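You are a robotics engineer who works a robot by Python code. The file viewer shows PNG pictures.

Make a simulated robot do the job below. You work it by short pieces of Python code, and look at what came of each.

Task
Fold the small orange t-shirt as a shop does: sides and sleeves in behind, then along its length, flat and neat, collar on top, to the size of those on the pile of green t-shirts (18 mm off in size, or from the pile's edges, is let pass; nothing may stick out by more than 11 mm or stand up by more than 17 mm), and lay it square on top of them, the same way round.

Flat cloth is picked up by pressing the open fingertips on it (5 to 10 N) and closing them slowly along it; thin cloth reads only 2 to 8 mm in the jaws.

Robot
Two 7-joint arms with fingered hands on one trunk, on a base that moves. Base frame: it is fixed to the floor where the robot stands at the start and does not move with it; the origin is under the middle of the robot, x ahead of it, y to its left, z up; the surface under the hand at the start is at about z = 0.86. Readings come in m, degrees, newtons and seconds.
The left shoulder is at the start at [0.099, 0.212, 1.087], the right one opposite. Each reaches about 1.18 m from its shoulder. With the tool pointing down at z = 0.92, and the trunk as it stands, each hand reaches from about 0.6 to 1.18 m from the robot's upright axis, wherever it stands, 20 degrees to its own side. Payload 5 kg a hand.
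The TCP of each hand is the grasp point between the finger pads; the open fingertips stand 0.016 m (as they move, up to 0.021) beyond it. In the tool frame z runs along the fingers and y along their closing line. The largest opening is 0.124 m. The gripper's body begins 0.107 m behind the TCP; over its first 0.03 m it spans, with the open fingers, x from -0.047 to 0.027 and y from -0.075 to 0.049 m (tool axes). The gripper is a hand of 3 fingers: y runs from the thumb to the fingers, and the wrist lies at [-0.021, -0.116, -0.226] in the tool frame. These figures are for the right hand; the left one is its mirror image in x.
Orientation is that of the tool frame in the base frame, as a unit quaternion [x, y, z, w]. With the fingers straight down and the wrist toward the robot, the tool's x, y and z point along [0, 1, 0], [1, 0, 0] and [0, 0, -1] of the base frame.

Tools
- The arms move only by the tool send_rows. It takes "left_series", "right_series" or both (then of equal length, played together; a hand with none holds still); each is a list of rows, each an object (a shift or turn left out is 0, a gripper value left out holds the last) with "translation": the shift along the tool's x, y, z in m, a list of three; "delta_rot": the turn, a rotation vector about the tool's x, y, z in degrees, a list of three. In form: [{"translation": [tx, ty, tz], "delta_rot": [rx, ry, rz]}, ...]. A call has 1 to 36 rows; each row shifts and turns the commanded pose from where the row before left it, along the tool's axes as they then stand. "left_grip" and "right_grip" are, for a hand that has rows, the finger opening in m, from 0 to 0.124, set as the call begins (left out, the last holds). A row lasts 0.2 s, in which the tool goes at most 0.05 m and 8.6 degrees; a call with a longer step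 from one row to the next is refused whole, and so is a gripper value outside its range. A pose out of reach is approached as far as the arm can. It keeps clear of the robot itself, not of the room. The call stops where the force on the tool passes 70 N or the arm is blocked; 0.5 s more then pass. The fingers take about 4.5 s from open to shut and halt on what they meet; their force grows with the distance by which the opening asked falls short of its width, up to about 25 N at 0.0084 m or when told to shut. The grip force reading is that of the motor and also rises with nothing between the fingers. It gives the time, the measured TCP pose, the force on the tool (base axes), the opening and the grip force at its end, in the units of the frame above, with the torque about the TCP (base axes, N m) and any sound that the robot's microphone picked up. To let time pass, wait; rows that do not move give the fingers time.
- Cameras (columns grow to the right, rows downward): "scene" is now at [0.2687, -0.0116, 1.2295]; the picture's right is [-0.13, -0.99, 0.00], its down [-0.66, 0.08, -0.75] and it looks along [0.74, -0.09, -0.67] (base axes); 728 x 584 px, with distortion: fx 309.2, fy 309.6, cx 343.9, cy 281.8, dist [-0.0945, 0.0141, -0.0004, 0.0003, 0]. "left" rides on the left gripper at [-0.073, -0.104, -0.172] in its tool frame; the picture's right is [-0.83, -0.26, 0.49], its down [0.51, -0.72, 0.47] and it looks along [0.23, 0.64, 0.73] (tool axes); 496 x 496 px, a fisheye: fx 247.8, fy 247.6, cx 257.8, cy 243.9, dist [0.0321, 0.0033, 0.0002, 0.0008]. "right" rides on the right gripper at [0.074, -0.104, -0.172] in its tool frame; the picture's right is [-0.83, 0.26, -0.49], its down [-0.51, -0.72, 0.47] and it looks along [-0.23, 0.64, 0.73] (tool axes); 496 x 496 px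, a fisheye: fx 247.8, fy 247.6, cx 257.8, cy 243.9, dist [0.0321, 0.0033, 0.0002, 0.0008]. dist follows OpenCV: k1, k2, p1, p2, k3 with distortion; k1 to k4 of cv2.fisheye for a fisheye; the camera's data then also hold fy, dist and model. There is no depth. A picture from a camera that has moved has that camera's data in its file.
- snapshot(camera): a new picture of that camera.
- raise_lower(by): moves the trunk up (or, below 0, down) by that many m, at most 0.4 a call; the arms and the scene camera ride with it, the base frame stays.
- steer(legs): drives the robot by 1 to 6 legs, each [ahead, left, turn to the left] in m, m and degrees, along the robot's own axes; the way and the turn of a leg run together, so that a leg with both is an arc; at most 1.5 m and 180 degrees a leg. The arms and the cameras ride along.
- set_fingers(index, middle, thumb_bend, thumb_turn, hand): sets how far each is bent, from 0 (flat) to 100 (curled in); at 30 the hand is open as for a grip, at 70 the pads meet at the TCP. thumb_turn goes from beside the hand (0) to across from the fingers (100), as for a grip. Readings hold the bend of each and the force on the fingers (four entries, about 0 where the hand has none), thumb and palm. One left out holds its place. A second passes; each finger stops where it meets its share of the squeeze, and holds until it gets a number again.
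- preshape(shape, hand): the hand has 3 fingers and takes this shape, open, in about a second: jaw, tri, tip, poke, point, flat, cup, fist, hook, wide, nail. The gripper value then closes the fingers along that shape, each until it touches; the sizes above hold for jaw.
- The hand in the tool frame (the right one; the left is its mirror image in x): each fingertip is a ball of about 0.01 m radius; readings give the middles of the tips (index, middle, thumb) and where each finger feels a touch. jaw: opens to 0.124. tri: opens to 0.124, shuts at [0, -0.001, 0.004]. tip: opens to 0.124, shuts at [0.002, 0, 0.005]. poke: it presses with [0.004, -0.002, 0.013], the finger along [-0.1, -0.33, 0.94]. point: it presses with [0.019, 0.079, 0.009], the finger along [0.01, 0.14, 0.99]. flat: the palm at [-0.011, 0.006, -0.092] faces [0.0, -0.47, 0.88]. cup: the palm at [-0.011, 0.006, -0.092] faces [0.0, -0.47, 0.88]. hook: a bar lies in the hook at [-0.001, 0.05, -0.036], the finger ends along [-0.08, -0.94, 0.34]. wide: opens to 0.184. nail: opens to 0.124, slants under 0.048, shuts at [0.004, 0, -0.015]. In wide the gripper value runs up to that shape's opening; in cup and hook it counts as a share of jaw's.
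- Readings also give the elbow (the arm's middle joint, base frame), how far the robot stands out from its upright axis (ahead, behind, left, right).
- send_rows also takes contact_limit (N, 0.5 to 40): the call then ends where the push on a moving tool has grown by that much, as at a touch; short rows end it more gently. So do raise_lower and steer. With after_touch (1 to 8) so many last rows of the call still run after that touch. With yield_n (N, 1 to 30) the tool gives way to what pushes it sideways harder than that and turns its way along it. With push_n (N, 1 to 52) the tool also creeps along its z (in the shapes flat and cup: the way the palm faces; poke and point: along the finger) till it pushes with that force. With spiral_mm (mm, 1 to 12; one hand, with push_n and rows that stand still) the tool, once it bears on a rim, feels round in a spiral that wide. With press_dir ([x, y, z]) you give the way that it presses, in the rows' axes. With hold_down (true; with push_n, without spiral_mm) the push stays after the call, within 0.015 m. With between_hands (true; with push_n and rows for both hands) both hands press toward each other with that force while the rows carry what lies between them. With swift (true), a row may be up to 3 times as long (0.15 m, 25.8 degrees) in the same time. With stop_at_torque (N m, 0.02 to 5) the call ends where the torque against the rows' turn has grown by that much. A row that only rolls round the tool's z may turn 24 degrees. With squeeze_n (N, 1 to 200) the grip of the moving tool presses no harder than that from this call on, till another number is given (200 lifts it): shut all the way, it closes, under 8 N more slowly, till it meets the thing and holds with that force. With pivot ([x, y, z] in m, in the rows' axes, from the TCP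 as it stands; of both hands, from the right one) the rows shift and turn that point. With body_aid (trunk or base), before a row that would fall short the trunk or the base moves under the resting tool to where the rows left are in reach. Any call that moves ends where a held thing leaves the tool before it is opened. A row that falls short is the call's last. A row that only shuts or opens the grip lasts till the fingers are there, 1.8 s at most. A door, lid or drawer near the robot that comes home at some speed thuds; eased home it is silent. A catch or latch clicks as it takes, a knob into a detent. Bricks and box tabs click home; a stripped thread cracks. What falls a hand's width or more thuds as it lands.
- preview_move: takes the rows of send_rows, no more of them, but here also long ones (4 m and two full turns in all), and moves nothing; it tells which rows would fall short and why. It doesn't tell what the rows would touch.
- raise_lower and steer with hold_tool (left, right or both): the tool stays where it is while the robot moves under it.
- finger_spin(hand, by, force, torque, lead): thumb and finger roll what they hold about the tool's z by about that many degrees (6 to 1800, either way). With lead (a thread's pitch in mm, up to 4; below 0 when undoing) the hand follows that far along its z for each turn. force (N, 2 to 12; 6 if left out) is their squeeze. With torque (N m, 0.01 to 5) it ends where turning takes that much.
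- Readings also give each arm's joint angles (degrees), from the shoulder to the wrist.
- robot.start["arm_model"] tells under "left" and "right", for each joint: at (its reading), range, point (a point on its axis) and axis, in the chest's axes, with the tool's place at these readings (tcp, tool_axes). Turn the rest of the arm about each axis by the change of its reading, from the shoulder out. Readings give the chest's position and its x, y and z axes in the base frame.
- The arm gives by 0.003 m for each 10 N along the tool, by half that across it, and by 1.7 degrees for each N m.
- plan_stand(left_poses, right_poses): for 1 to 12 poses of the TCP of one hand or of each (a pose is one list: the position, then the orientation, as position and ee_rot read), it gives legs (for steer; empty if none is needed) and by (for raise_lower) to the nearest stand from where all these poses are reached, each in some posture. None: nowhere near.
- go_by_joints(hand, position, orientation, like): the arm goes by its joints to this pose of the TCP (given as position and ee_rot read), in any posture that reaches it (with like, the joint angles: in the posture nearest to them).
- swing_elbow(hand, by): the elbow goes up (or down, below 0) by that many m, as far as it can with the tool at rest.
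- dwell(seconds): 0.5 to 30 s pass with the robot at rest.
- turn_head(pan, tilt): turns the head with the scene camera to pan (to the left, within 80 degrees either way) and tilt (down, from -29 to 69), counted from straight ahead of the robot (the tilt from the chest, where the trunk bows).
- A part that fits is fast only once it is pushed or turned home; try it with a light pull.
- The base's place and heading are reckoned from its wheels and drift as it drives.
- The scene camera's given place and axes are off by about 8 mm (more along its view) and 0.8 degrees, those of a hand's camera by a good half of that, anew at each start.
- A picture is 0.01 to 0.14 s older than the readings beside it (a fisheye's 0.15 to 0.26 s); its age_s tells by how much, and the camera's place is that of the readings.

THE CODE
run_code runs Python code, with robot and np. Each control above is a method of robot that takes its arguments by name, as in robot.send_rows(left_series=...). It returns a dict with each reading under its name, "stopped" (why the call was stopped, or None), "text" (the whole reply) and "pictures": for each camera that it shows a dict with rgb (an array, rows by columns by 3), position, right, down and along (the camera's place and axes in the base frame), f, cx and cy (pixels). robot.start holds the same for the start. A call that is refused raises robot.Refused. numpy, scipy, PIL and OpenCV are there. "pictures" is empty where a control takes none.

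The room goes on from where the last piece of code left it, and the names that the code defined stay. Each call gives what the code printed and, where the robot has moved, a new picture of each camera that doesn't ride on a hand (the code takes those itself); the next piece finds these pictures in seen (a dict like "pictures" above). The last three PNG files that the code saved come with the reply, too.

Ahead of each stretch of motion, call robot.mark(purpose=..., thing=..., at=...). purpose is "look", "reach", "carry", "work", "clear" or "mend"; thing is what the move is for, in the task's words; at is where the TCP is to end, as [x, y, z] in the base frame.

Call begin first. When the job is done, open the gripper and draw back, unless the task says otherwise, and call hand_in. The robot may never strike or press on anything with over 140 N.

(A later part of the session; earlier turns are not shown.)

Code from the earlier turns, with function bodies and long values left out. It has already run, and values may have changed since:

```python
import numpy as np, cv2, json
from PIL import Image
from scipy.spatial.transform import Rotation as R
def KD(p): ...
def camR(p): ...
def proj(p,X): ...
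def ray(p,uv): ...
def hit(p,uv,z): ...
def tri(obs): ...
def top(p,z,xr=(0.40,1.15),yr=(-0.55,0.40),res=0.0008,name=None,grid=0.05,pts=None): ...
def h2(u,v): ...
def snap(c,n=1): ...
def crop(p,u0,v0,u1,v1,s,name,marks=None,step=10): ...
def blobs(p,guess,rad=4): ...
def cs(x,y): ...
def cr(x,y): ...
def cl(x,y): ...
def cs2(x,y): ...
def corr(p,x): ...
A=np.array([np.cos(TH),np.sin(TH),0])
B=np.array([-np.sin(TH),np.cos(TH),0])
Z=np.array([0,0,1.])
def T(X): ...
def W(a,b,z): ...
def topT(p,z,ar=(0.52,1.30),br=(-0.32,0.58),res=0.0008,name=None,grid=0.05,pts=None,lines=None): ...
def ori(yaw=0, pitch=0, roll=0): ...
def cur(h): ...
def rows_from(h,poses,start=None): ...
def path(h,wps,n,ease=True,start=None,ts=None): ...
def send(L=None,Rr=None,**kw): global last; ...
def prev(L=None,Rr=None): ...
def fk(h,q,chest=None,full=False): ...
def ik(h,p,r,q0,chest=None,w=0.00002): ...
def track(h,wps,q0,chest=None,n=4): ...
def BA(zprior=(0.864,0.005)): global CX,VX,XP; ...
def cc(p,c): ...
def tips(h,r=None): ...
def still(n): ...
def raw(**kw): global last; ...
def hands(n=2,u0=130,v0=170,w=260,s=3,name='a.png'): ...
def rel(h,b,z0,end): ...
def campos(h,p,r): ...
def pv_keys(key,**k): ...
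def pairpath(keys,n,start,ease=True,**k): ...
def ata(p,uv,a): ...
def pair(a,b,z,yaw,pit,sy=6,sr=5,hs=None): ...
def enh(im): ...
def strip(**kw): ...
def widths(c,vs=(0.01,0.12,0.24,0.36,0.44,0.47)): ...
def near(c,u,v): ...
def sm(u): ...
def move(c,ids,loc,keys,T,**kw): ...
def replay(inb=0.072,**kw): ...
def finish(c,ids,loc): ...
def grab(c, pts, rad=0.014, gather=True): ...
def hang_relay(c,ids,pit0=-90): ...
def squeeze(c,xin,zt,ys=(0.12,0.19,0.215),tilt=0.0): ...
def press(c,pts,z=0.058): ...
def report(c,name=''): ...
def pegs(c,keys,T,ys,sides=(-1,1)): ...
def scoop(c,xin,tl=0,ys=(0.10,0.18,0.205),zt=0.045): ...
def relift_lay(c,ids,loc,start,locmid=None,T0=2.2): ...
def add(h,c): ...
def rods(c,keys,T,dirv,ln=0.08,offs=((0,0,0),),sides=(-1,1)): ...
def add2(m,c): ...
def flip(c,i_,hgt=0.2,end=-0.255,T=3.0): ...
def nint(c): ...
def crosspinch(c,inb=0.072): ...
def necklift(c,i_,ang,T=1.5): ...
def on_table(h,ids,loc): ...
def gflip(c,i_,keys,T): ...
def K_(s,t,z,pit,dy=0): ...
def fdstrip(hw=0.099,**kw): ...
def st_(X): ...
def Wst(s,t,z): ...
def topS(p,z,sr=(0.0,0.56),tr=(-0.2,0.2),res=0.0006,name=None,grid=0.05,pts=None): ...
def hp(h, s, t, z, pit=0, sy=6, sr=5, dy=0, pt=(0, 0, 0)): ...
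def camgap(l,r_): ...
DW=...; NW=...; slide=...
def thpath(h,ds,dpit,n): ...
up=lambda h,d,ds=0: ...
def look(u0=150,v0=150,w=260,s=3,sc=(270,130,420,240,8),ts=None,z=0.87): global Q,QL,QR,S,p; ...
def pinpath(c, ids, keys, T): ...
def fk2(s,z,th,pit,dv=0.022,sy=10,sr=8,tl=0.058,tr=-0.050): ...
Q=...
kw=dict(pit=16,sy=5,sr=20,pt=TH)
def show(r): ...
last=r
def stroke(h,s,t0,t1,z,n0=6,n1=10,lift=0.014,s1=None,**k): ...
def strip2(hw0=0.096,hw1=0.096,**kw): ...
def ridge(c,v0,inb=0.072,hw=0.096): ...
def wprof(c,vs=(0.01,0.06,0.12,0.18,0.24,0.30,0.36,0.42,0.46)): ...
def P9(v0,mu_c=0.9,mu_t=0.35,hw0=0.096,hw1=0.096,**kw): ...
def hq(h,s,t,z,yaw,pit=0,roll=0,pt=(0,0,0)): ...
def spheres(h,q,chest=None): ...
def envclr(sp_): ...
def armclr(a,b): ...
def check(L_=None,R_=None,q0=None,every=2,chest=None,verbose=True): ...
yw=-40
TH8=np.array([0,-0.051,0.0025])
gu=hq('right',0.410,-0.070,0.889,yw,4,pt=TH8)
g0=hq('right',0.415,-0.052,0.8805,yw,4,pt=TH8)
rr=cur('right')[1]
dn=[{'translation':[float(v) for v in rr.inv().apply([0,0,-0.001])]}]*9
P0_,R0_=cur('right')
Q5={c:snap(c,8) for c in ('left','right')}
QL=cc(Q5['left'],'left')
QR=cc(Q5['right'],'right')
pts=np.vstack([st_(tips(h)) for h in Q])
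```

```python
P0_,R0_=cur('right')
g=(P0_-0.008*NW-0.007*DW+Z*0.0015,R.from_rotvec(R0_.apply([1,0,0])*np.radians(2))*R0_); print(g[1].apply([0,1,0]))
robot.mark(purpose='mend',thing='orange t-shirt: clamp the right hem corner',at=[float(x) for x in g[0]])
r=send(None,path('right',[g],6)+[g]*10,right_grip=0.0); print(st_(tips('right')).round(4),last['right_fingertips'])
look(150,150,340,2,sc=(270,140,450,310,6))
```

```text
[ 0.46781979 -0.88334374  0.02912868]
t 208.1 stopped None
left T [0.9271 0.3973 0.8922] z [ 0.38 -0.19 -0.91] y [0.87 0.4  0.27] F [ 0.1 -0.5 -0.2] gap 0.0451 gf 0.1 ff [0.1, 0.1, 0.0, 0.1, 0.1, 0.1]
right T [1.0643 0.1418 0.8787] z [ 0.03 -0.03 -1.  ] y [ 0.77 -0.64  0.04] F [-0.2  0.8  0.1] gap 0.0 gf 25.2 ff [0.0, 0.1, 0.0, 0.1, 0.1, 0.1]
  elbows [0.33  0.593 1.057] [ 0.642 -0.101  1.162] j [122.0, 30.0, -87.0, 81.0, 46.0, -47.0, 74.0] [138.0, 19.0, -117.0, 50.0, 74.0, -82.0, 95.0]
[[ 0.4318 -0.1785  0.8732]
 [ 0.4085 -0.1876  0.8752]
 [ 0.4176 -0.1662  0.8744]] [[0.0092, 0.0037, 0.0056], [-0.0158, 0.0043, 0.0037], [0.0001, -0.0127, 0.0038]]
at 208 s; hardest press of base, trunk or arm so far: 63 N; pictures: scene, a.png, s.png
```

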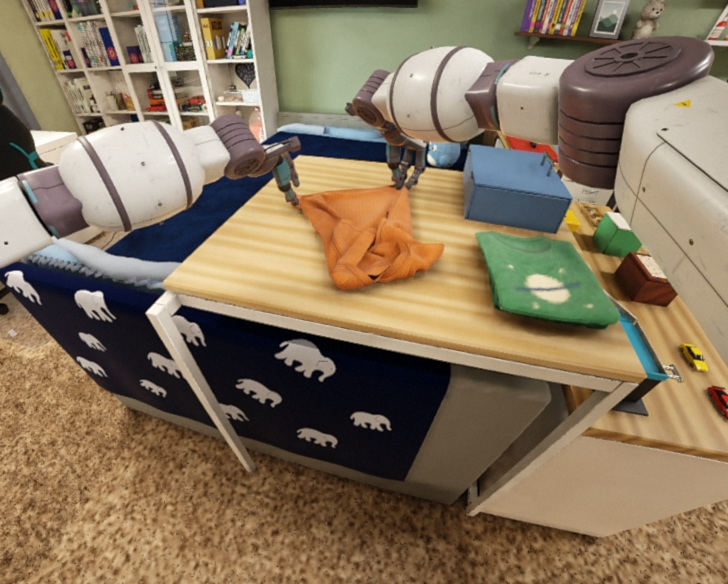

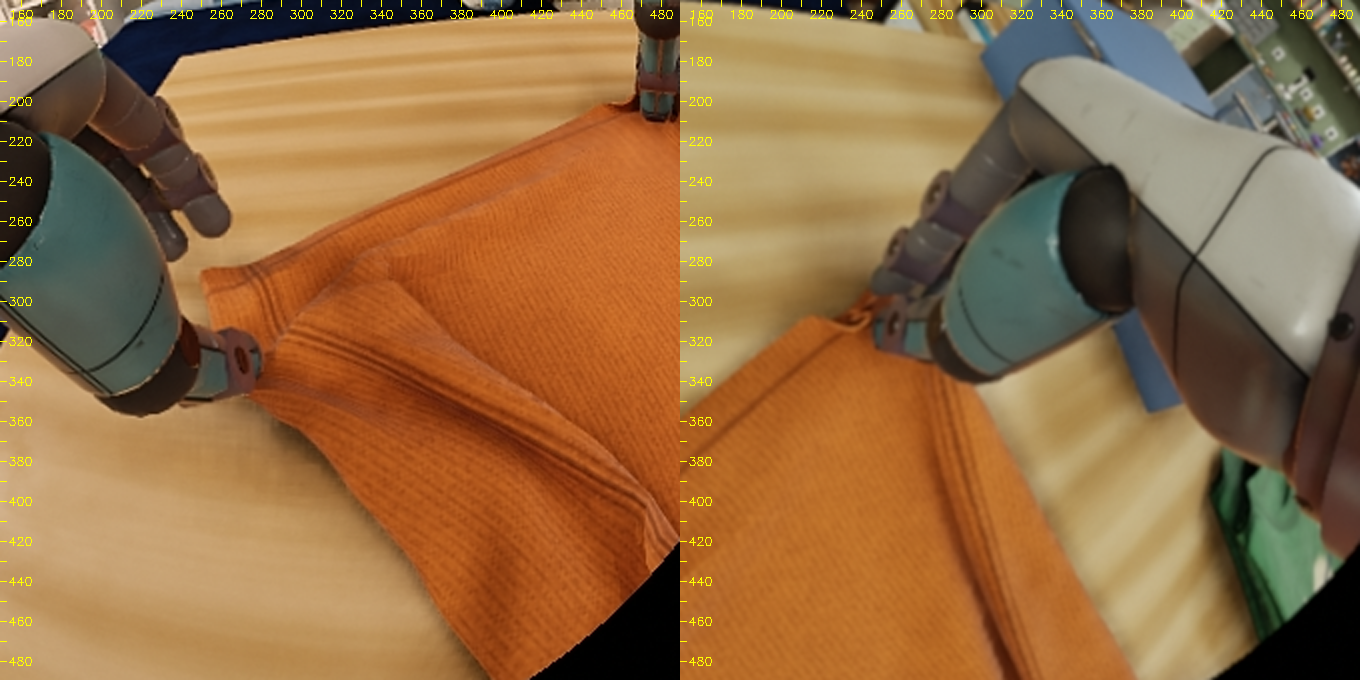

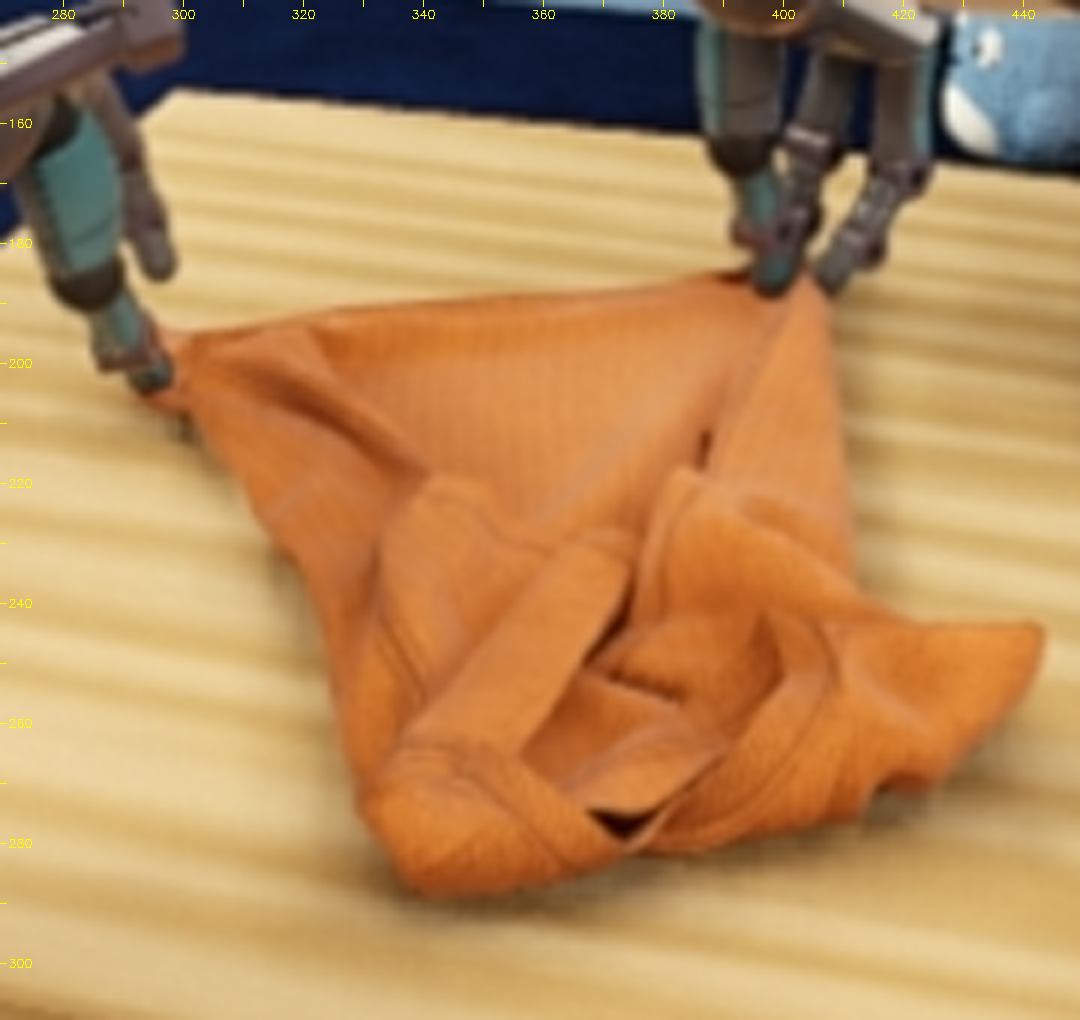

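```python
yl=-45
h1=hp('left',0.402,0.115,0.90,**dict(kw,sr=18)); h2_=hq('left',0.42,0.085,0.925,-10,5,-6); h3=hq('left',0.425,0.072,0.912,yl,0,0)
L_=path('left',[h1,h2_,h3],15); check(L_+[hq('left',0.425,0.072,0.88,yl)],None)
r=prev(L_+[hq('left',0.425,0.072,0.88,yl)])
if 'fall short' not in r['text']:
    robot.mark(purpose='mend',thing='orange t-shirt: pinch the left hem corner',at=[float(x) for x in h3[0]-Z*0.03])
    r=send(L_,None)
    look(150,150,340,2,sc=(270,140,450,310,6),ts=((0.30,0.50),(-0.10,0.18),0.0004),z=0.871)
    print(st_(tips('left')).round(4))
```

```text
check {'arm': (0.041, 'hand-cam', 14), 'left': (0.064, 'thumb-table', 15), 'right': (0.061, 'thumb-table', 0)} ikerr 0.0 q [122.0, 10.0, -74.0, 39.0, 100.0, -69.0, -43.0] [138.0, 19.0, -117.0, 50.0, 74.0, -82.0, 95.0]
every row is in reach
left fingertips at the last pose, as now bent (base frame): [[1.012, -0.056, 0.874], [1.035, -0.046, 0.874], [0.995, 0.007, 0.877]]
t 211.7 stopped None
left T [0.942  0.3595 0.9115] z [ 0. -0. -1.] y [ 0.71 -0.71  0.  ] F [ 0.   0.2 -0.3] gap 0.0454 gf 0.0 ff [0.0, 0.1, 0.0, 0.0, 0.0, 0.0]
right T [1.0644 0.1417 0.8788] z [ 0.03 -0.03 -1.  ] y [ 0.77 -0.64  0.04] F [0.3 0.3 0.3] gap 0.0 gf 25.0 ff [0.0, 0.0, 0.0, 0.0, 0.0, 0.0]
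  elbows [0.435 0.459 1.084] [ 0.642 -0.101  1.162] j [125.0, 10.0, -76.0, 38.0, 102.0, -70.0, -43.0] [138.0, 19.0, -117.0, 50.0, 74.0, -82.0, 95.0]
[[0.4242 0.0381 0.9061]
 [0.4489 0.0456 0.9068]
 [0.4162 0.1034 0.9081]]
at 212 s; hardest press of base, trunk or arm so far: 63 N; pictures: scene, a.png, s.png, b.png
```

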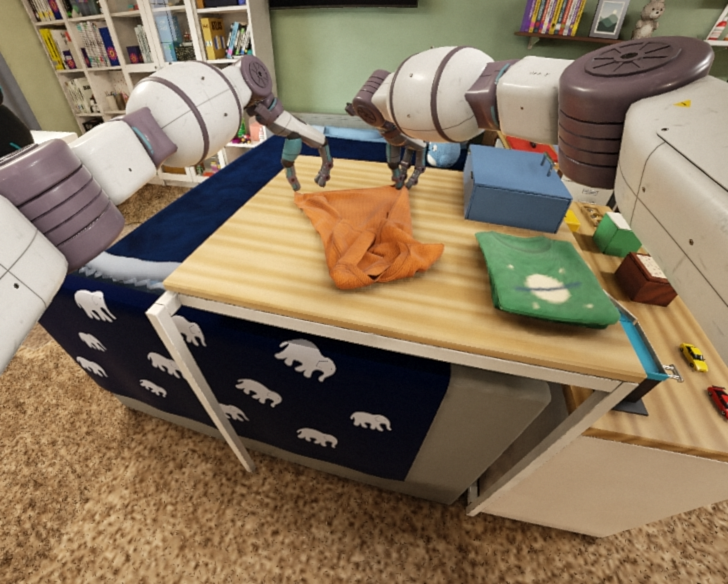

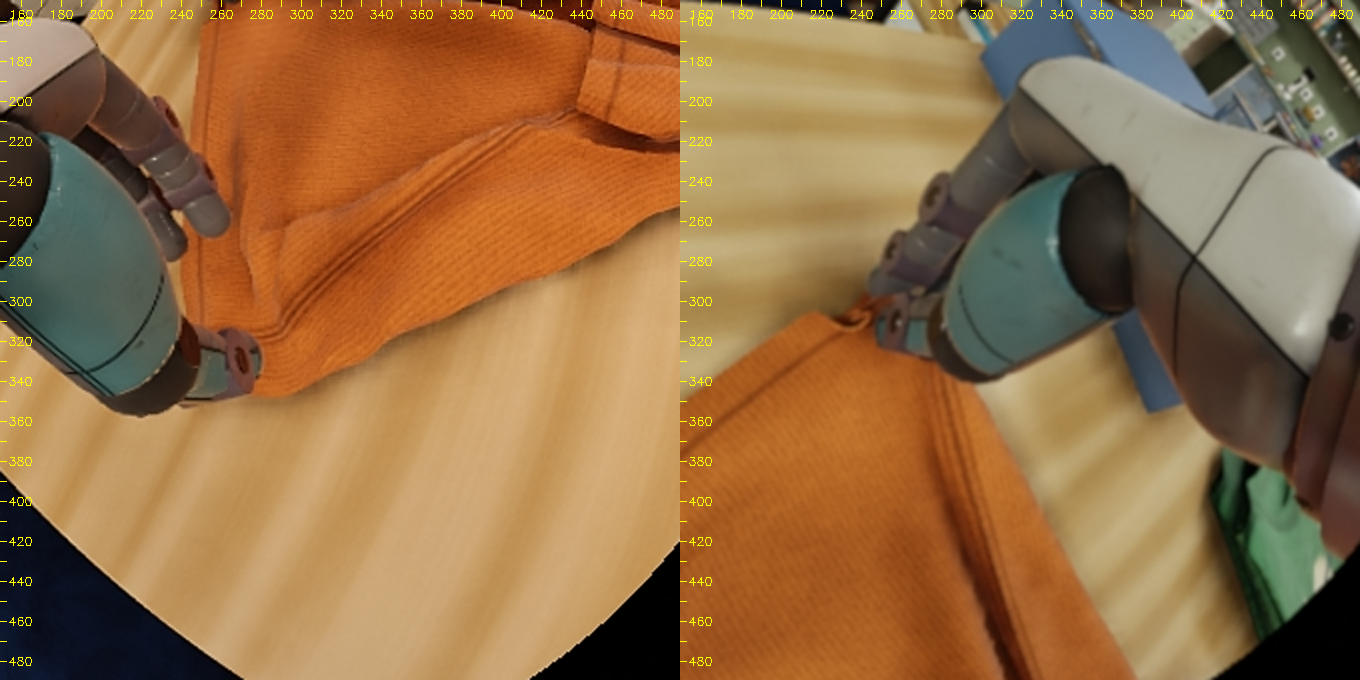

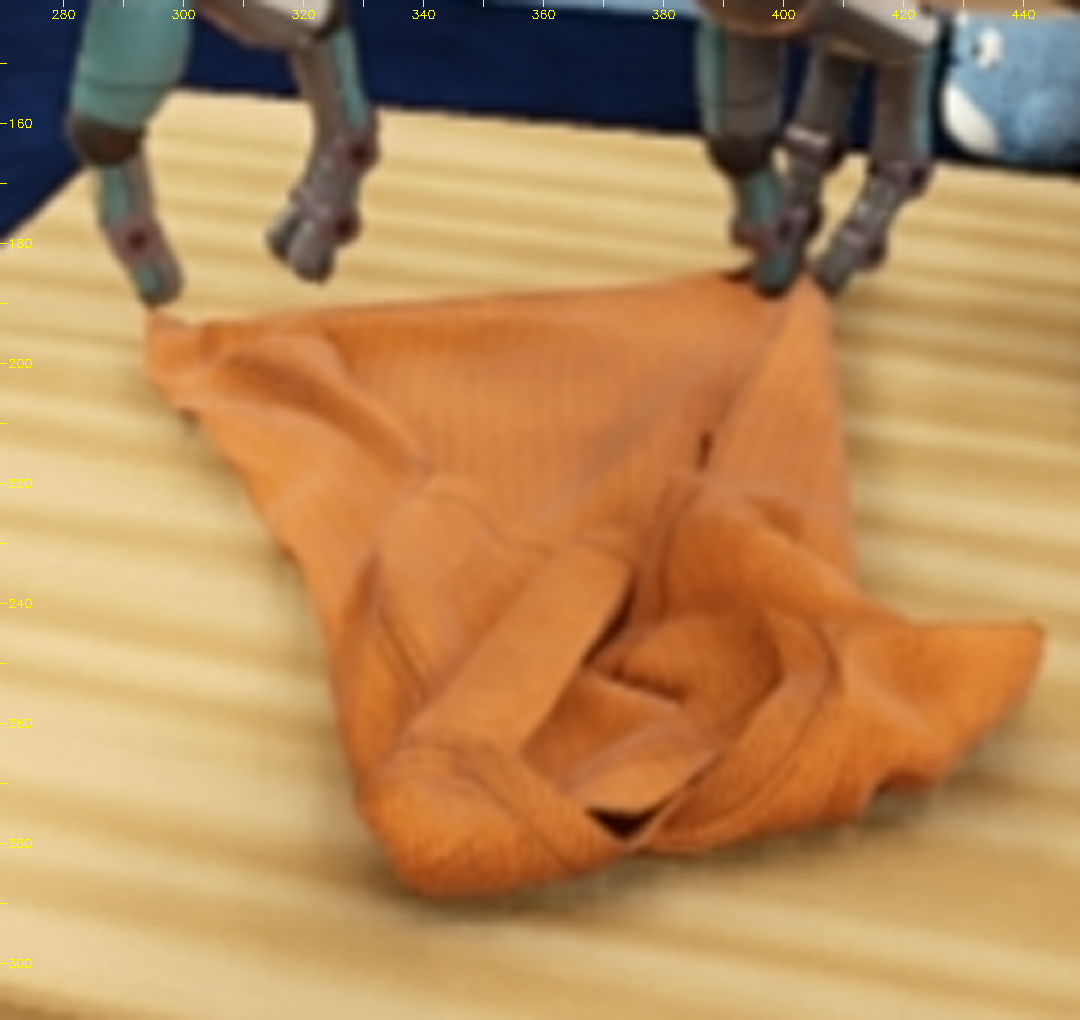

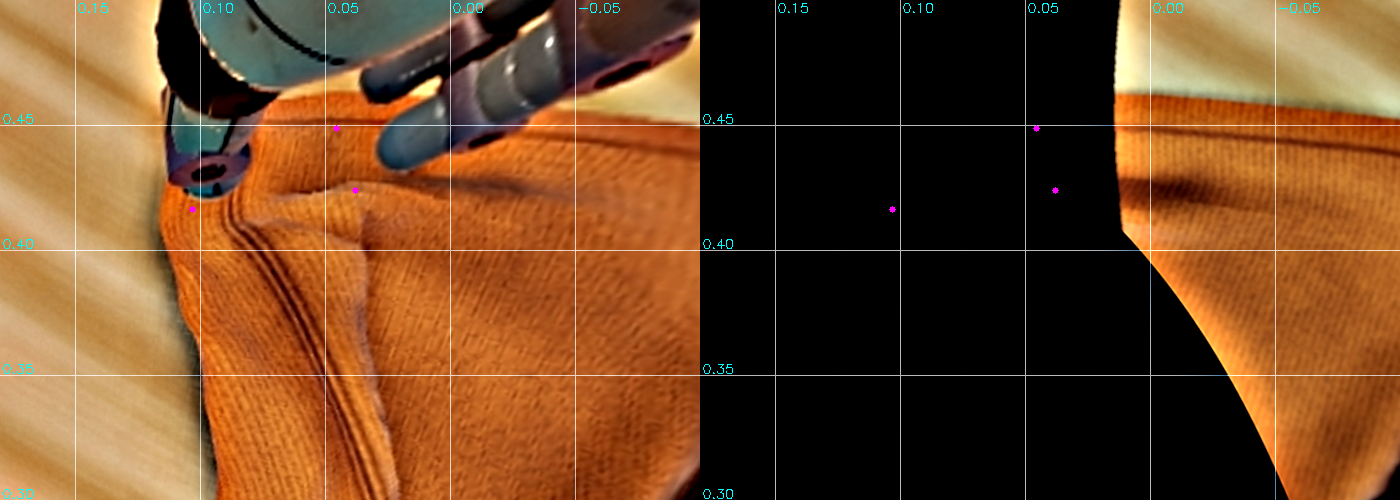

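```python
h4=hq('left',0.436,0.071,0.887,-48)
r=prev([h4,(h4[0]-Z*0.008,h4[1])])
if 'fall short' not in r['text']:
    r=send(path('left',[h4],5),None)
    r=raw(left_series=still(7),push_n=7); print(st_(tips('left')).round(4))
    r=raw(left_series=slide('left',-0.016*NW,8)+still(4),push_n=7,left_grip=0.0); print(last['left_fingertips'])
    look(150,150,340,2,sc=(270,140,450,310,6))
```

```text
every row is in reach
left fingertips at the last pose, as now bent (base frame): [[1.022, -0.055, 0.874], [1.045, -0.047, 0.874], [1.008, 0.009, 0.876]]
t 213.2 stopped None
left T [0.9517 0.3647 0.8868] z [-0.01 -0.   -1.  ] y [ 0.67 -0.74 -0.  ] F [ 0.1  0.3 -0.3] gap 0.0454 gf 0.0 ff [0.0, 0.1, 0.0, 0.1, 0.0, 0.0]
right T [1.0643 0.1419 0.8789] z [ 0.03 -0.03 -1.  ] y [ 0.77 -0.64  0.04] F [-0.1  0.3  0.4] gap 0.0 gf 24.9 ff [0.0, 0.1, 0.0, 0.0, 0.1, 0.0]
  elbows [0.451 0.427 1.078] [ 0.642 -0.101  1.162] j [124.0, 6.0, -74.0, 28.0, 103.0, -72.0, -51.0] [138.0, 19.0, -117.0, 50.0, 74.0, -82.0, 95.0]
t 215.2 stopped None
left T [0.952  0.3642 0.8795] z [ 0.   -0.01 -1.  ] y [ 0.67 -0.74  0.01] F [0.7 0.9 7.9] gap 0.0432 gf 0.0 ff [0.0, 0.0, 0.0, 0.0, 0.0, 0.0]
right T [1.0637 0.1414 0.8795] z [ 0.03 -0.03 -1.  ] y [ 0.77 -0.64  0.04] F [-0.2  0.3  0. ] gap 0.0 gf 25.3 ff [0.0, 0.0, 0.0, 0.0, 0.1, 0.0]
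  elbows [0.451 0.427 1.073] [ 0.642 -0.101  1.162] j [123.0, 6.0, -73.0, 28.0, 103.0, -71.0, -52.0] [138.0, 19.0, -117.0, 50.0, 74.0, -82.0, 95.0]
[[0.4334 0.0373 0.8742]
 [0.4585 0.0435 0.8749]
 [0.4292 0.1034 0.8752]]
t 217.9 stopped None
left T [0.9592 0.3495 0.8799] z [-0. -0. -1.] y [ 0.67 -0.75  0.  ] F [-0.3 -1.3  6.4] gap 0.0 gf 25.1 ff [0.1, 0.0, 0.1, 0.1, 0.0, 0.0]
right T [1.0637 0.1413 0.8796] z [ 0.03 -0.03 -1.  ] y [ 0.77 -0.64  0.04] F [-0.2  0.1 -0.1] gap 0.0 gf 24.7 ff [0.0, 0.0, 0.0, 0.0, 0.1, 0.0]
  elbows [0.46  0.406 1.077] [ 0.642 -0.101  1.162] j [124.0, 3.0, -73.0, 25.0, 103.0, -71.0, -53.0] [138.0, 19.0, -117.0, 50.0, 74.0, -82.0, 95.0]
[[-0.0056, 0.0075, 0.0062], [0.0162, 0.0066, 0.0053], [0.0011, -0.0119, 0.0048]]
at 218 s; hardest press of base, trunk or arm so far: 63 N; pictures: scene, a.png, s.png
```

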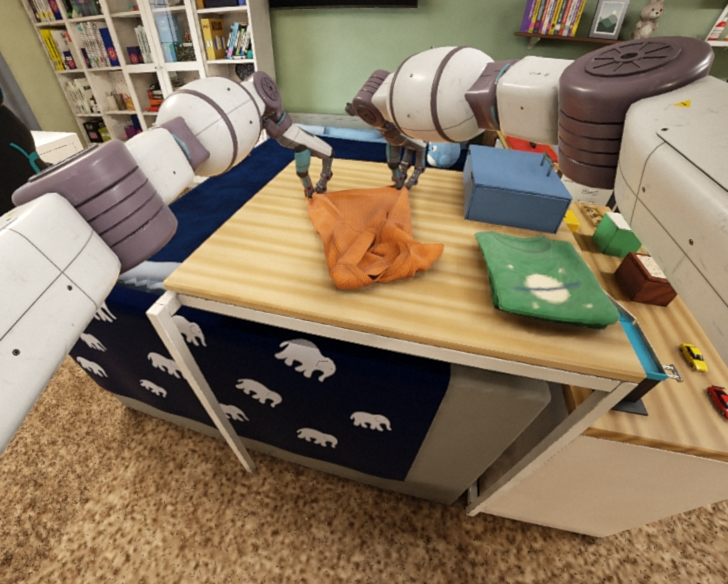

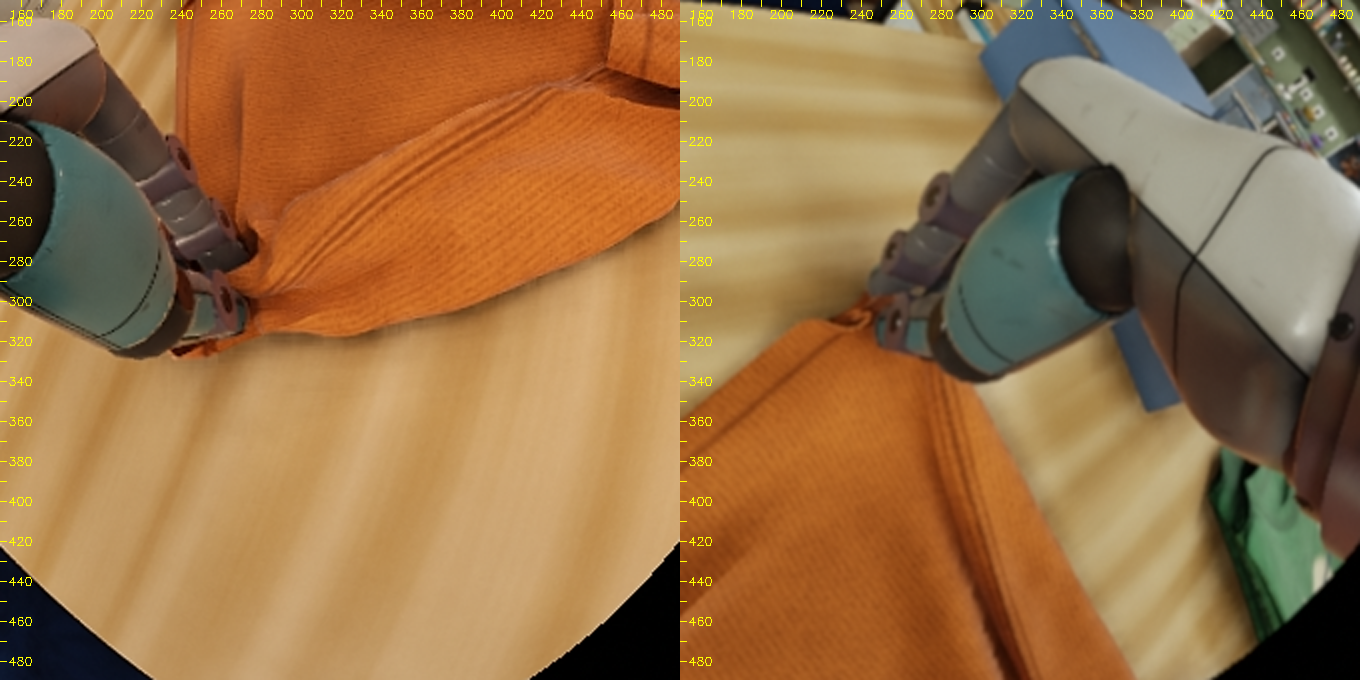

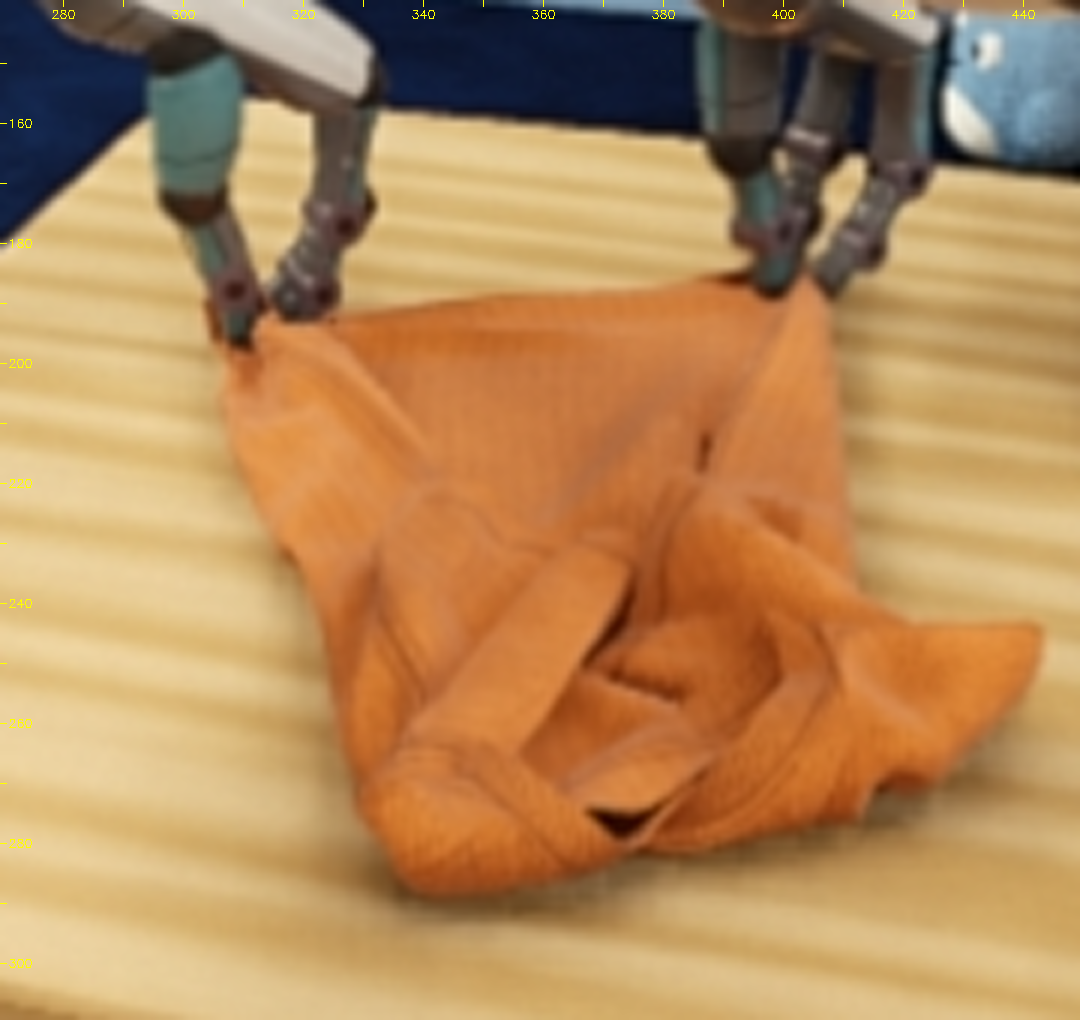

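```python
def pw(h,a,b,z,yaw,pit=0,roll=0): return (W(a,b,z-(0.004 if h=='right' else 0)),ori(yaw,pit,roll))
def seq(h,keys,n,start): return path(h,keys,n,start=start)
qn={h:np.array(last[h+'_joint angles'],float) for h in ('left','right')}
def chain(stages,q,sl,sr_,n=8):
    for nm,l,r_ in stages:
        L_=path('left',[l],n,start=sl); R_=path('right',[r_],n,start=sr_); print(nm,end=' '); q=check(L_,R_,q0=q,every=1); sl,sr_=l,r_
    return q,sl,sr_
st1=[('hang',pw('left',0.79,0.37,1.37,-40),pw('right',0.91,0.17,1.37,-35)),
('turn',pw('left',0.775,0.42,1.37,0),pw('right',1.005,0.42,1.37,10)),
('mid',pw('left',0.775,0.25,1.12,0),pw('right',1.005,0.25,1.12,10)),
('laid',pw('left',0.775,0.03,0.90,0,0,15),pw('right',1.005,0.03,0.90,10,0,15)),
('up',pw('left',0.775,0.25,0.98,0),pw('right',0.9,0.03,0.98,0)),
('f1',pw('left',0.80,0.43,0.88,0),pw('right',0.80,0.04,0.88,0)),
('f1up',pw('left',0.955,0.43,1.07,0,10),pw('right',0.955,0.04,1.07,0,10)),
('f1dn',pw('left',0.74,0.43,0.89,0,29),pw('right',0.74,0.04,0.89,0,29)),
('f2',pw('left',0.92,0.43,0.88,0),pw('right',0.92,0.04,0.88,0)),
('f2up',pw('left',0.735,0.43,1.05,0,-20),pw('right',0.735,0.04,1.05,0,-20)),
('f2mid',pw('left',0.81,0.43,0.967,0,-31),pw('right',0.81,0.04,0.967,0,-31)),
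('f2dn',pw('left',0.91,0.43,0.89,0,-18),pw('right',0.91,0.04,0.89,0,-18))]
q1,sl1,sr1=chain(st1,qn,cur('left'),cur('right'))
print('pair')
def prw(b,z,pit,a=0.82): return (pw('left',a-0.07,b,z,84,pit,-5),pw('right',a+0.07,b,z,96,pit,5))
chain([('o',pw('left',0.75,0.3,0.97,45),pw('right',0.9,0.08,0.97,60)),('c1',)+prw(0.125,0.88,0),('c1up',)+prw(0.22,1.0,0),('c1dn',)+prw(0.13,0.89,20),('c2',)+prw(0.26,0.88,0),('c2up',)+prw(0.14,1.0,0),('c2dn',)+prw(0.03,0.90,15)],q1,sl1,sr1);
print('mirror')
def mrw(b,z,pit,a=0.82): return (pw('left',a-0.07,b,z,-90,-pit),pw('right',a+0.07,b,z,90,pit))
chain([('o',pw('left',0.75,0.3,0.97,-45),pw('right',0.9,0.08,0.97,60)),('c1',)+mrw(0.125,0.88,0),('c1up',)+mrw(0.22,1.0,0),('c1dn',)+mrw(0.13,0.89,20),('c2',)+mrw(0.26,0.88,0),('c2up',)+mrw(0.14,1.0,0),('c2dn',)+mrw(0.03,0.90,15)],q1,sl1,sr1);
```

```text
hang check {'arm': (0.041, 'hand-cam', 0), 'left': (0.105, 'thumb-table', 0), 'right': (0.102, 'thumb-table', 0)} ikerr 0.0 q [155.0, 12.0, -70.0, 35.0, 106.0, -96.0, -27.0] [165.0, 11.0, -103.0, 38.0, 79.0, -109.0, 71.0]
turn check {'arm': (-0.035, 'hand-cam', 7), 'left': (0.416, 'elbow-table', 0), 'right': (0.33, 'upper-table', 7)} ikerr 0.0845 q [155.0, 22.0, -72.0, 55.0, 87.0, -93.0, 14.0] [155.0, -8.0, -81.0, 9.0, 71.0, -77.0, 29.0]
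mid check {'arm': (-0.022, 'hand-cam', 0), 'left': (0.304, 'thumb-table', 7), 'right': (0.219, 'upper-pile', 7)} ikerr 0.0711 q [140.0, 25.0, -78.0, 90.0, 77.0, -81.0, 45.0] [141.0, 21.0, -84.0, 55.0, 69.0, -81.0, 45.0]
laid check {'arm': (0.054, 'cam-fore', 7), 'left': (0.056, 'thumb-pile', 7), 'right': (0.004, 'thumb-box', 7)} ikerr 0.0 q [134.0, 1.0, -94.0, 92.0, 58.0, -85.0, 66.0] [122.0, 54.0, -81.0, 82.0, 71.0, -59.0, 49.0]
up check {'arm': (0.043, 'hand-cam', 2), 'left': (0.073, 'thumb-pile', 0), 'right': (0.009, 'thumb-box', 0)} ikerr 0.0 q [133.0, 28.0, -84.0, 98.0, 69.0, -73.0, 51.0] [132.0, 54.0, -85.0, 100.0, 61.0, -85.0, 67.0]
f1 check {'arm': (0.099, 'cam-cam', 0), 'left': (0.064, 'thumb-table', 7), 'right': (0.06, 'thumb-table', 7)} ikerr 0.0 q [125.0, 38.0, -86.0, 89.0, 70.0, -61.0, 33.0] [126.0, 58.0, -88.0, 117.0, 54.0, -86.0, 82.0]
f1up check {'arm': (0.198, 'cam-cam', 5), 'left': (0.079, 'thumb-table', 0), 'right': (0.07, 'thumb-pile', 0)} ikerr 0.0 q [134.0, 21.0, -80.0, 58.0, 77.0, -60.0, 17.0] [137.0, 51.0, -84.0, 94.0, 56.0, -84.0, 64.0]
f1dn check {'arm': (0.198, 'cam-cam', 7), 'left': (0.043, 'thumb-table', 7), 'right': (0.039, 'thumb-table', 7)} ikerr 0.0 q [111.0, 54.0, -78.0, 114.0, 31.0, -45.0, 58.0] [122.0, 59.0, -95.0, 137.0, 17.0, -98.0, 98.0]
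f2 check {'arm': (0.198, 'cam-cam', 0), 'left': (0.045, 'thumb-table', 0), 'right': (0.031, 'hand-box', 7)} ikerr 0.0 q [124.0, 23.0, -82.0, 63.0, 73.0, -60.0, 20.0] [126.0, 53.0, -88.0, 98.0, 56.0, -78.0, 70.0]
f2up check {'arm': (0.198, 'cam-cam', 0), 'left': (0.079, 'thumb-table', 0), 'right': (0.039, 'hand-box', 0)} ikerr 0.0 q [137.0, 33.0, -80.0, 79.0, 89.0, -92.0, 24.0] [143.0, 55.0, -85.0, 108.0, 88.0, -101.0, 74.0]
f2mid check {'arm': (0.198, 'cam-cam', 5), 'left': (0.147, 'hand-table', 7), 'right': (0.078, 'hand-box', 7)} ikerr 0.0 q [133.0, 18.0, -84.0, 53.0, 89.0, -94.0, 13.0] [136.0, 51.0, -88.0, 92.0, 91.0, -97.0, 63.0]
f2dn check {'arm': (0.198, 'cam-cam', 6), 'left': (0.084, 'thumb-table', 7), 'right': (0.028, 'hand-box', 7)} ikerr 0.0 q [128.0, 12.0, -84.0, 41.0, 84.0, -76.0, 7.0] [131.0, 49.0, -91.0, 86.0, 77.0, -83.0, 60.0]
pair
o check {'arm': (0.113, 'cam-cam', 7), 'left': (0.09, 'thumb-table', 0), 'right': (0.039, 'hand-box', 0)} ikerr 0.0 q [135.0, 25.0, -88.0, 99.0, 62.0, -98.0, 93.0] [129.0, 53.0, -81.0, 89.0, 93.0, -64.0, -3.0]
c1 check {'arm': (0.002, 'cam-cam', 7), 'left': (0.063, 'thumb-table', 7), 'right': (0.059, 'thumb-table', 7)} ikerr 0.0 q [145.0, -2.0, -110.0, 86.0, 86.0, -100.0, 147.0] [119.0, 43.0, -76.0, 71.0, 112.0, -75.0, -47.0]
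c1up check {'arm': (0.002, 'cam-cam', 5), 'left': (0.073, 'thumb-table', 0), 'right': (0.069, 'thumb-table', 0)} ikerr 0.0 q [155.0, 8.0, -110.0, 88.0, 91.0, -100.0, 136.0] [128.0, 32.0, -76.0, 61.0, 113.0, -80.0, -42.0]
c1dn check {'arm': (0.003, 'cam-cam', 0), 'left': (0.054, 'thumb-table', 7), 'right': (0.035, 'hand-box', 7)} ikerr 0.0 q [153.0, -14.0, -123.0, 83.0, 89.0, -103.0, 148.0] [110.0, 47.0, -66.0, 72.0, 125.0, -68.0, -58.0]
c2 check {'arm': (0.002, 'cam-cam', 7), 'left': (0.055, 'thumb-table', 0), 'right': (0.039, 'elbow-pile', 1)} ikerr 0.0 q [152.0, 8.0, -121.0, 92.0, 88.0, -89.0, 141.0] [121.0, 29.0, -78.0, 61.0, 110.0, -72.0, -44.0]
c2up check {'arm': (0.002, 'cam-cam', 6), 'left': (0.073, 'thumb-table', 0), 'right': (0.069, 'thumb-table', 0)} ikerr 0.0 q [156.0, -0.0, -110.0, 85.0, 95.0, -101.0, 140.0] [128.0, 40.0, -75.0, 67.0, 114.0, -82.0, -43.0]
c2dn check {'arm': (0.003, 'cam-cam', 0), 'left': (0.032, 'thumb-pile', 7), 'right': (0.016, 'thumb-box', 7)} ikerr 0.0 q [151.0, -21.0, -118.0, 75.0, 93.0, -105.0, 147.0] [112.0, 54.0, -68.0, 74.0, 126.0, -73.0, -59.0]
mirror
o check {'arm': (0.159, 'hand-hand', 7), 'left': (0.09, 'thumb-table', 0), 'right': (0.039, 'hand-box', 0)} ikerr 0.0 q [124.0, 33.0, -73.0, 90.0, 95.0, -69.0, -11.0] [129.0, 53.0, -81.0, 89.0, 93.0, -64.0, -3.0]
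c1 check {'arm': (0.058, 'hand-cam', 7), 'left': (0.064, 'thumb-table', 7), 'right': (0.06, 'thumb-table', 7)} ikerr 0.0 q [117.0, 14.0, -73.0, 78.0, 106.0, -78.0, -51.0] [120.0, 46.0, -78.0, 78.0, 107.0, -67.0, -40.0]
c1up check {'arm': (0.058, 'hand-cam', 5), 'left': (0.074, 'thumb-table', 0), 'right': (0.07, 'thumb-table', 0)} ikerr 0.0 q [124.0, 19.0, -68.0, 74.0, 113.0, -89.0, -54.0] [129.0, 35.0, -77.0, 69.0, 107.0, -73.0, -34.0]
c1dn check {'arm': (0.058, 'hand-cam', 0), 'left': (0.085, 'thumb-table', 7), 'right': (0.041, 'hand-box', 7)} ikerr 0.0 q [125.0, 9.0, -81.0, 77.0, 98.0, -86.0, -44.0] [110.0, 51.0, -67.0, 81.0, 119.0, -56.0, -51.0]
c2 check {'arm': (0.058, 'hand-cam', 7), 'left': (0.064, 'thumb-table', 7), 'right': (0.05, 'hand-box', 0)} ikerr 0.0 q [116.0, 23.0, -71.0, 75.0, 110.0, -84.0, -61.0] [122.0, 32.0, -80.0, 69.0, 104.0, -65.0, -36.0]
c2up check {'arm': (0.058, 'hand-cam', 7), 'left': (0.074, 'thumb-table', 0), 'right': (0.07, 'thumb-table', 0)} ikerr 0.0 q [125.0, 14.0, -69.0, 75.0, 112.0, -85.0, -48.0] [128.0, 43.0, -76.0, 75.0, 109.0, -75.0, -36.0]
c2dn check {'arm': (0.058, 'hand-cam', 0), 'left': (0.063, 'hand-pile', 7), 'right': (0.027, 'hand-box', 7)} ikerr 0.0 q [125.0, 2.0, -81.0, 74.0, 100.0, -82.0, -40.0] [112.0, 59.0, -69.0, 82.0, 121.0, -63.0, -54.0]
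at 218 s; hardest press of base, trunk or arm so far: 63 N; pictures: none, as the robot has not moved
```

```python
def tl_(h,a,b,z,yaw,th=0,ph=0):
    # th: fingers toward +B, ph: fingers toward +A
    return (W(a,b,z-(0.004 if h=='right' else 0)),R.from_rotvec(-B*np.radians(ph))*R.from_rotvec(A*np.radians(th))*ori(yaw))
SP=np.linalg.norm(cur('left')[0]-cur('right')[0]); print(SP)
def hem(a,b,z,psi,yl,yr,th,ph=0,sp=None):
    sp=sp or SP; n=np.array([-np.sin(np.radians(psi)),np.cos(np.radians(psi))])*sp/2
    return tl_('left',a+n[0],b+n[1],z,yl,th,ph*0.3),tl_('right',a-n[0],b-n[1],z,yr,th,ph)
stg=[('lift1',)+hem(0.93,0.22,1.02,27,-45,-35,0,5),('lift2',)+hem(0.82,0.2,1.27,30,-35,-25,5,15),('hang',)+hem(0.80,0.25,1.38,45,-20,-5,15,20),
('turn',)+hem(0.83,0.42,1.38,85,5,35,30,15),('far',)+hem(0.835,0.53,1.33,90,5,40,35,15),('td',)+hem(0.84,0.45,1.29,90,5,40,35,10),('mid',)+hem(0.84,0.25,1.12,90,5,40,30,0),('laid',)+hem(0.84,0.035,0.90,90,5,35,15,0)]
q1,sl1,sr1=chain(stg,qn,cur('left'),cur('right'),n=5)
r=robot.preview_move(left_series=rows_from('left',[s_[1] for s_ in stg]),right_series=rows_from('right',[s_[2] for s_ in stg])); print(r['text'])
```

```text
0.23299652357921566
lift1 check {'arm': (0.037, 'hand-cam', 4), 'left': (0.085, 'thumb-table', 0), 'right': (0.082, 'thumb-table', 0)} ikerr 0.0 q [129.0, 19.0, -74.0, 61.0, 100.0, -72.0, -27.0] [152.0, 30.0, -115.0, 75.0, 73.0, -88.0, 100.0]
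lift2 check {'arm': (0.037, 'hand-cam', 0), 'left': (0.241, 'thumb-table', 0), 'right': (0.205, 'hand-box', 0)} ikerr 0.0 q [148.0, 25.0, -72.0, 74.0, 99.0, -83.0, -4.0] [158.0, 39.0, -90.0, 89.0, 64.0, -103.0, 90.0]
hang check {'arm': (0.043, 'hand-cam', 0), 'left': (0.388, 'elbow-table', 0), 'right': (0.288, 'upper-pile', 1)} ikerr 0.0 q [156.0, 23.0, -68.0, 73.0, 86.0, -95.0, 6.0] [155.0, 35.0, -76.0, 82.0, 61.0, -91.0, 71.0]
turn check {'arm': (0.019, 'hand-cam', 3), 'left': (0.431, 'elbow-table', 0), 'right': (0.264, 'upper-pile', 4)} ikerr 0.0 q [156.0, 27.0, -72.0, 79.0, 63.0, -101.0, 17.0] [146.0, 15.0, -67.0, 49.0, 75.0, -57.0, 26.0]
far check {'arm': (0.018, 'hand-cam', 4), 'left': (0.425, 'elbow-table', 4), 'right': (0.251, 'upper-pile', 3)} ikerr 0.0 q [152.0, 34.0, -75.0, 83.0, 59.0, -95.0, 12.0] [142.0, 2.0, -65.0, 34.0, 77.0, -45.0, 16.0]
td check {'arm': (0.018, 'hand-cam', 0), 'left': (0.404, 'elbow-table', 4), 'right': (0.211, 'upper-pile', 4)} ikerr 0.0 q [150.0, 30.0, -76.0, 89.0, 58.0, -99.0, 20.0] [138.0, 15.0, -65.0, 52.0, 77.0, -49.0, 24.0]
mid check {'arm': (0.026, 'hand-cam', 0), 'left': (0.292, 'thumb-table', 4), 'right': (0.109, 'elbow-pile', 4)} ikerr 0.0 q [147.0, 19.0, -86.0, 100.0, 63.0, -100.0, 48.0] [125.0, 39.0, -65.0, 77.0, 83.0, -53.0, 27.0]
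laid check {'arm': (0.042, 'hand-cam', 3), 'left': (0.056, 'thumb-pile', 4), 'right': (0.002, 'thumb-box', 4)} ikerr 0.0 q [131.0, 3.0, -90.0, 100.0, 54.0, -95.0, 74.0] [113.0, 59.0, -70.0, 89.0, 80.0, -51.0, 21.0]
every row is in reach
left fingertips at the last pose, as now bent (base frame): [[0.691, -0.248, 0.887], [0.696, -0.228, 0.894], [0.674, -0.236, 0.889]]
right fingertips at the last pose, as now bent (base frame): [[0.901, -0.317, 0.893], [0.907, -0.342, 0.888], [0.887, -0.331, 0.889]]
at 218 s; hardest press of base, trunk or arm so far: 63 N; pictures: scene
```

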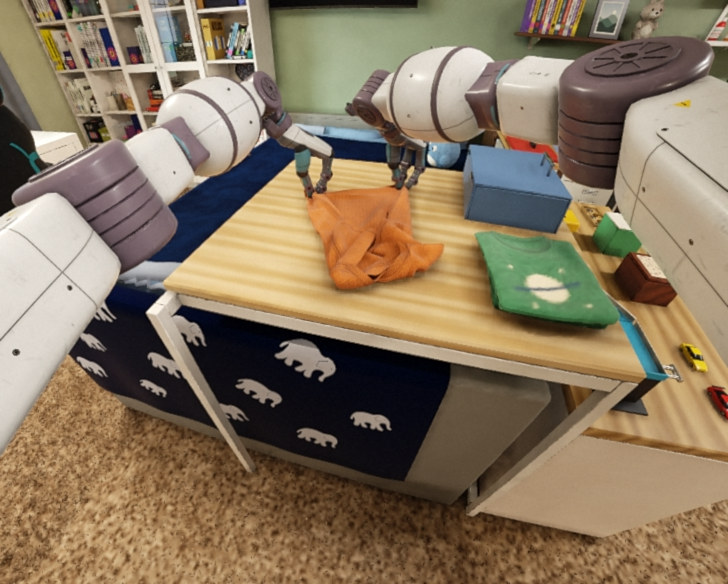

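```python
robot.mark(purpose='mend',thing='orange t-shirt: lift it by the hem so that it hangs out',at=[float(x) for x in W(0.80,0.25,1.38)])
k=hem(0.93,0.22,1.02,27,-48,-35,0,3,sp=0.238)
r=send(path('left',[up('left',0.03,-0.003),k[0]],12),path('right',[up('right',0.03,-0.003),k[1]],12))
look(60,100,400,2,sc=(250,60,470,310,4))
```

```text
t 220.8 stopped None
left T [0.8763 0.3256 1.0155] z [ 0.01  0.01 -1.  ] y [ 0.67 -0.74  0.  ] F [ 0.3  0.1 -0.1] gap 0.0 gf 25.4 ff [0.0, 0.0, 0.1, 0.0, 0.1, 0.0]
right T [0.9846 0.1142 1.0152] z [ 0.05  0.   -1.  ] y [ 0.81 -0.58  0.04] F [ 0.4  0.6 -0.5] gap 0.0 gf 24.4 ff [0.0, 0.0, 0.1, 0.0, 0.0, 0.1]
  elbows [0.397 0.518 1.122] [ 0.619 -0.204  1.253] j [129.0, 18.0, -74.0, 59.0, 102.0, -74.0, -30.0] [151.0, 30.0, -114.0, 74.0, 74.0, -89.0, 98.0]
at 221 s; hardest press of base, trunk or arm so far: 63 N; pictures: scene, a.png, s.png
```

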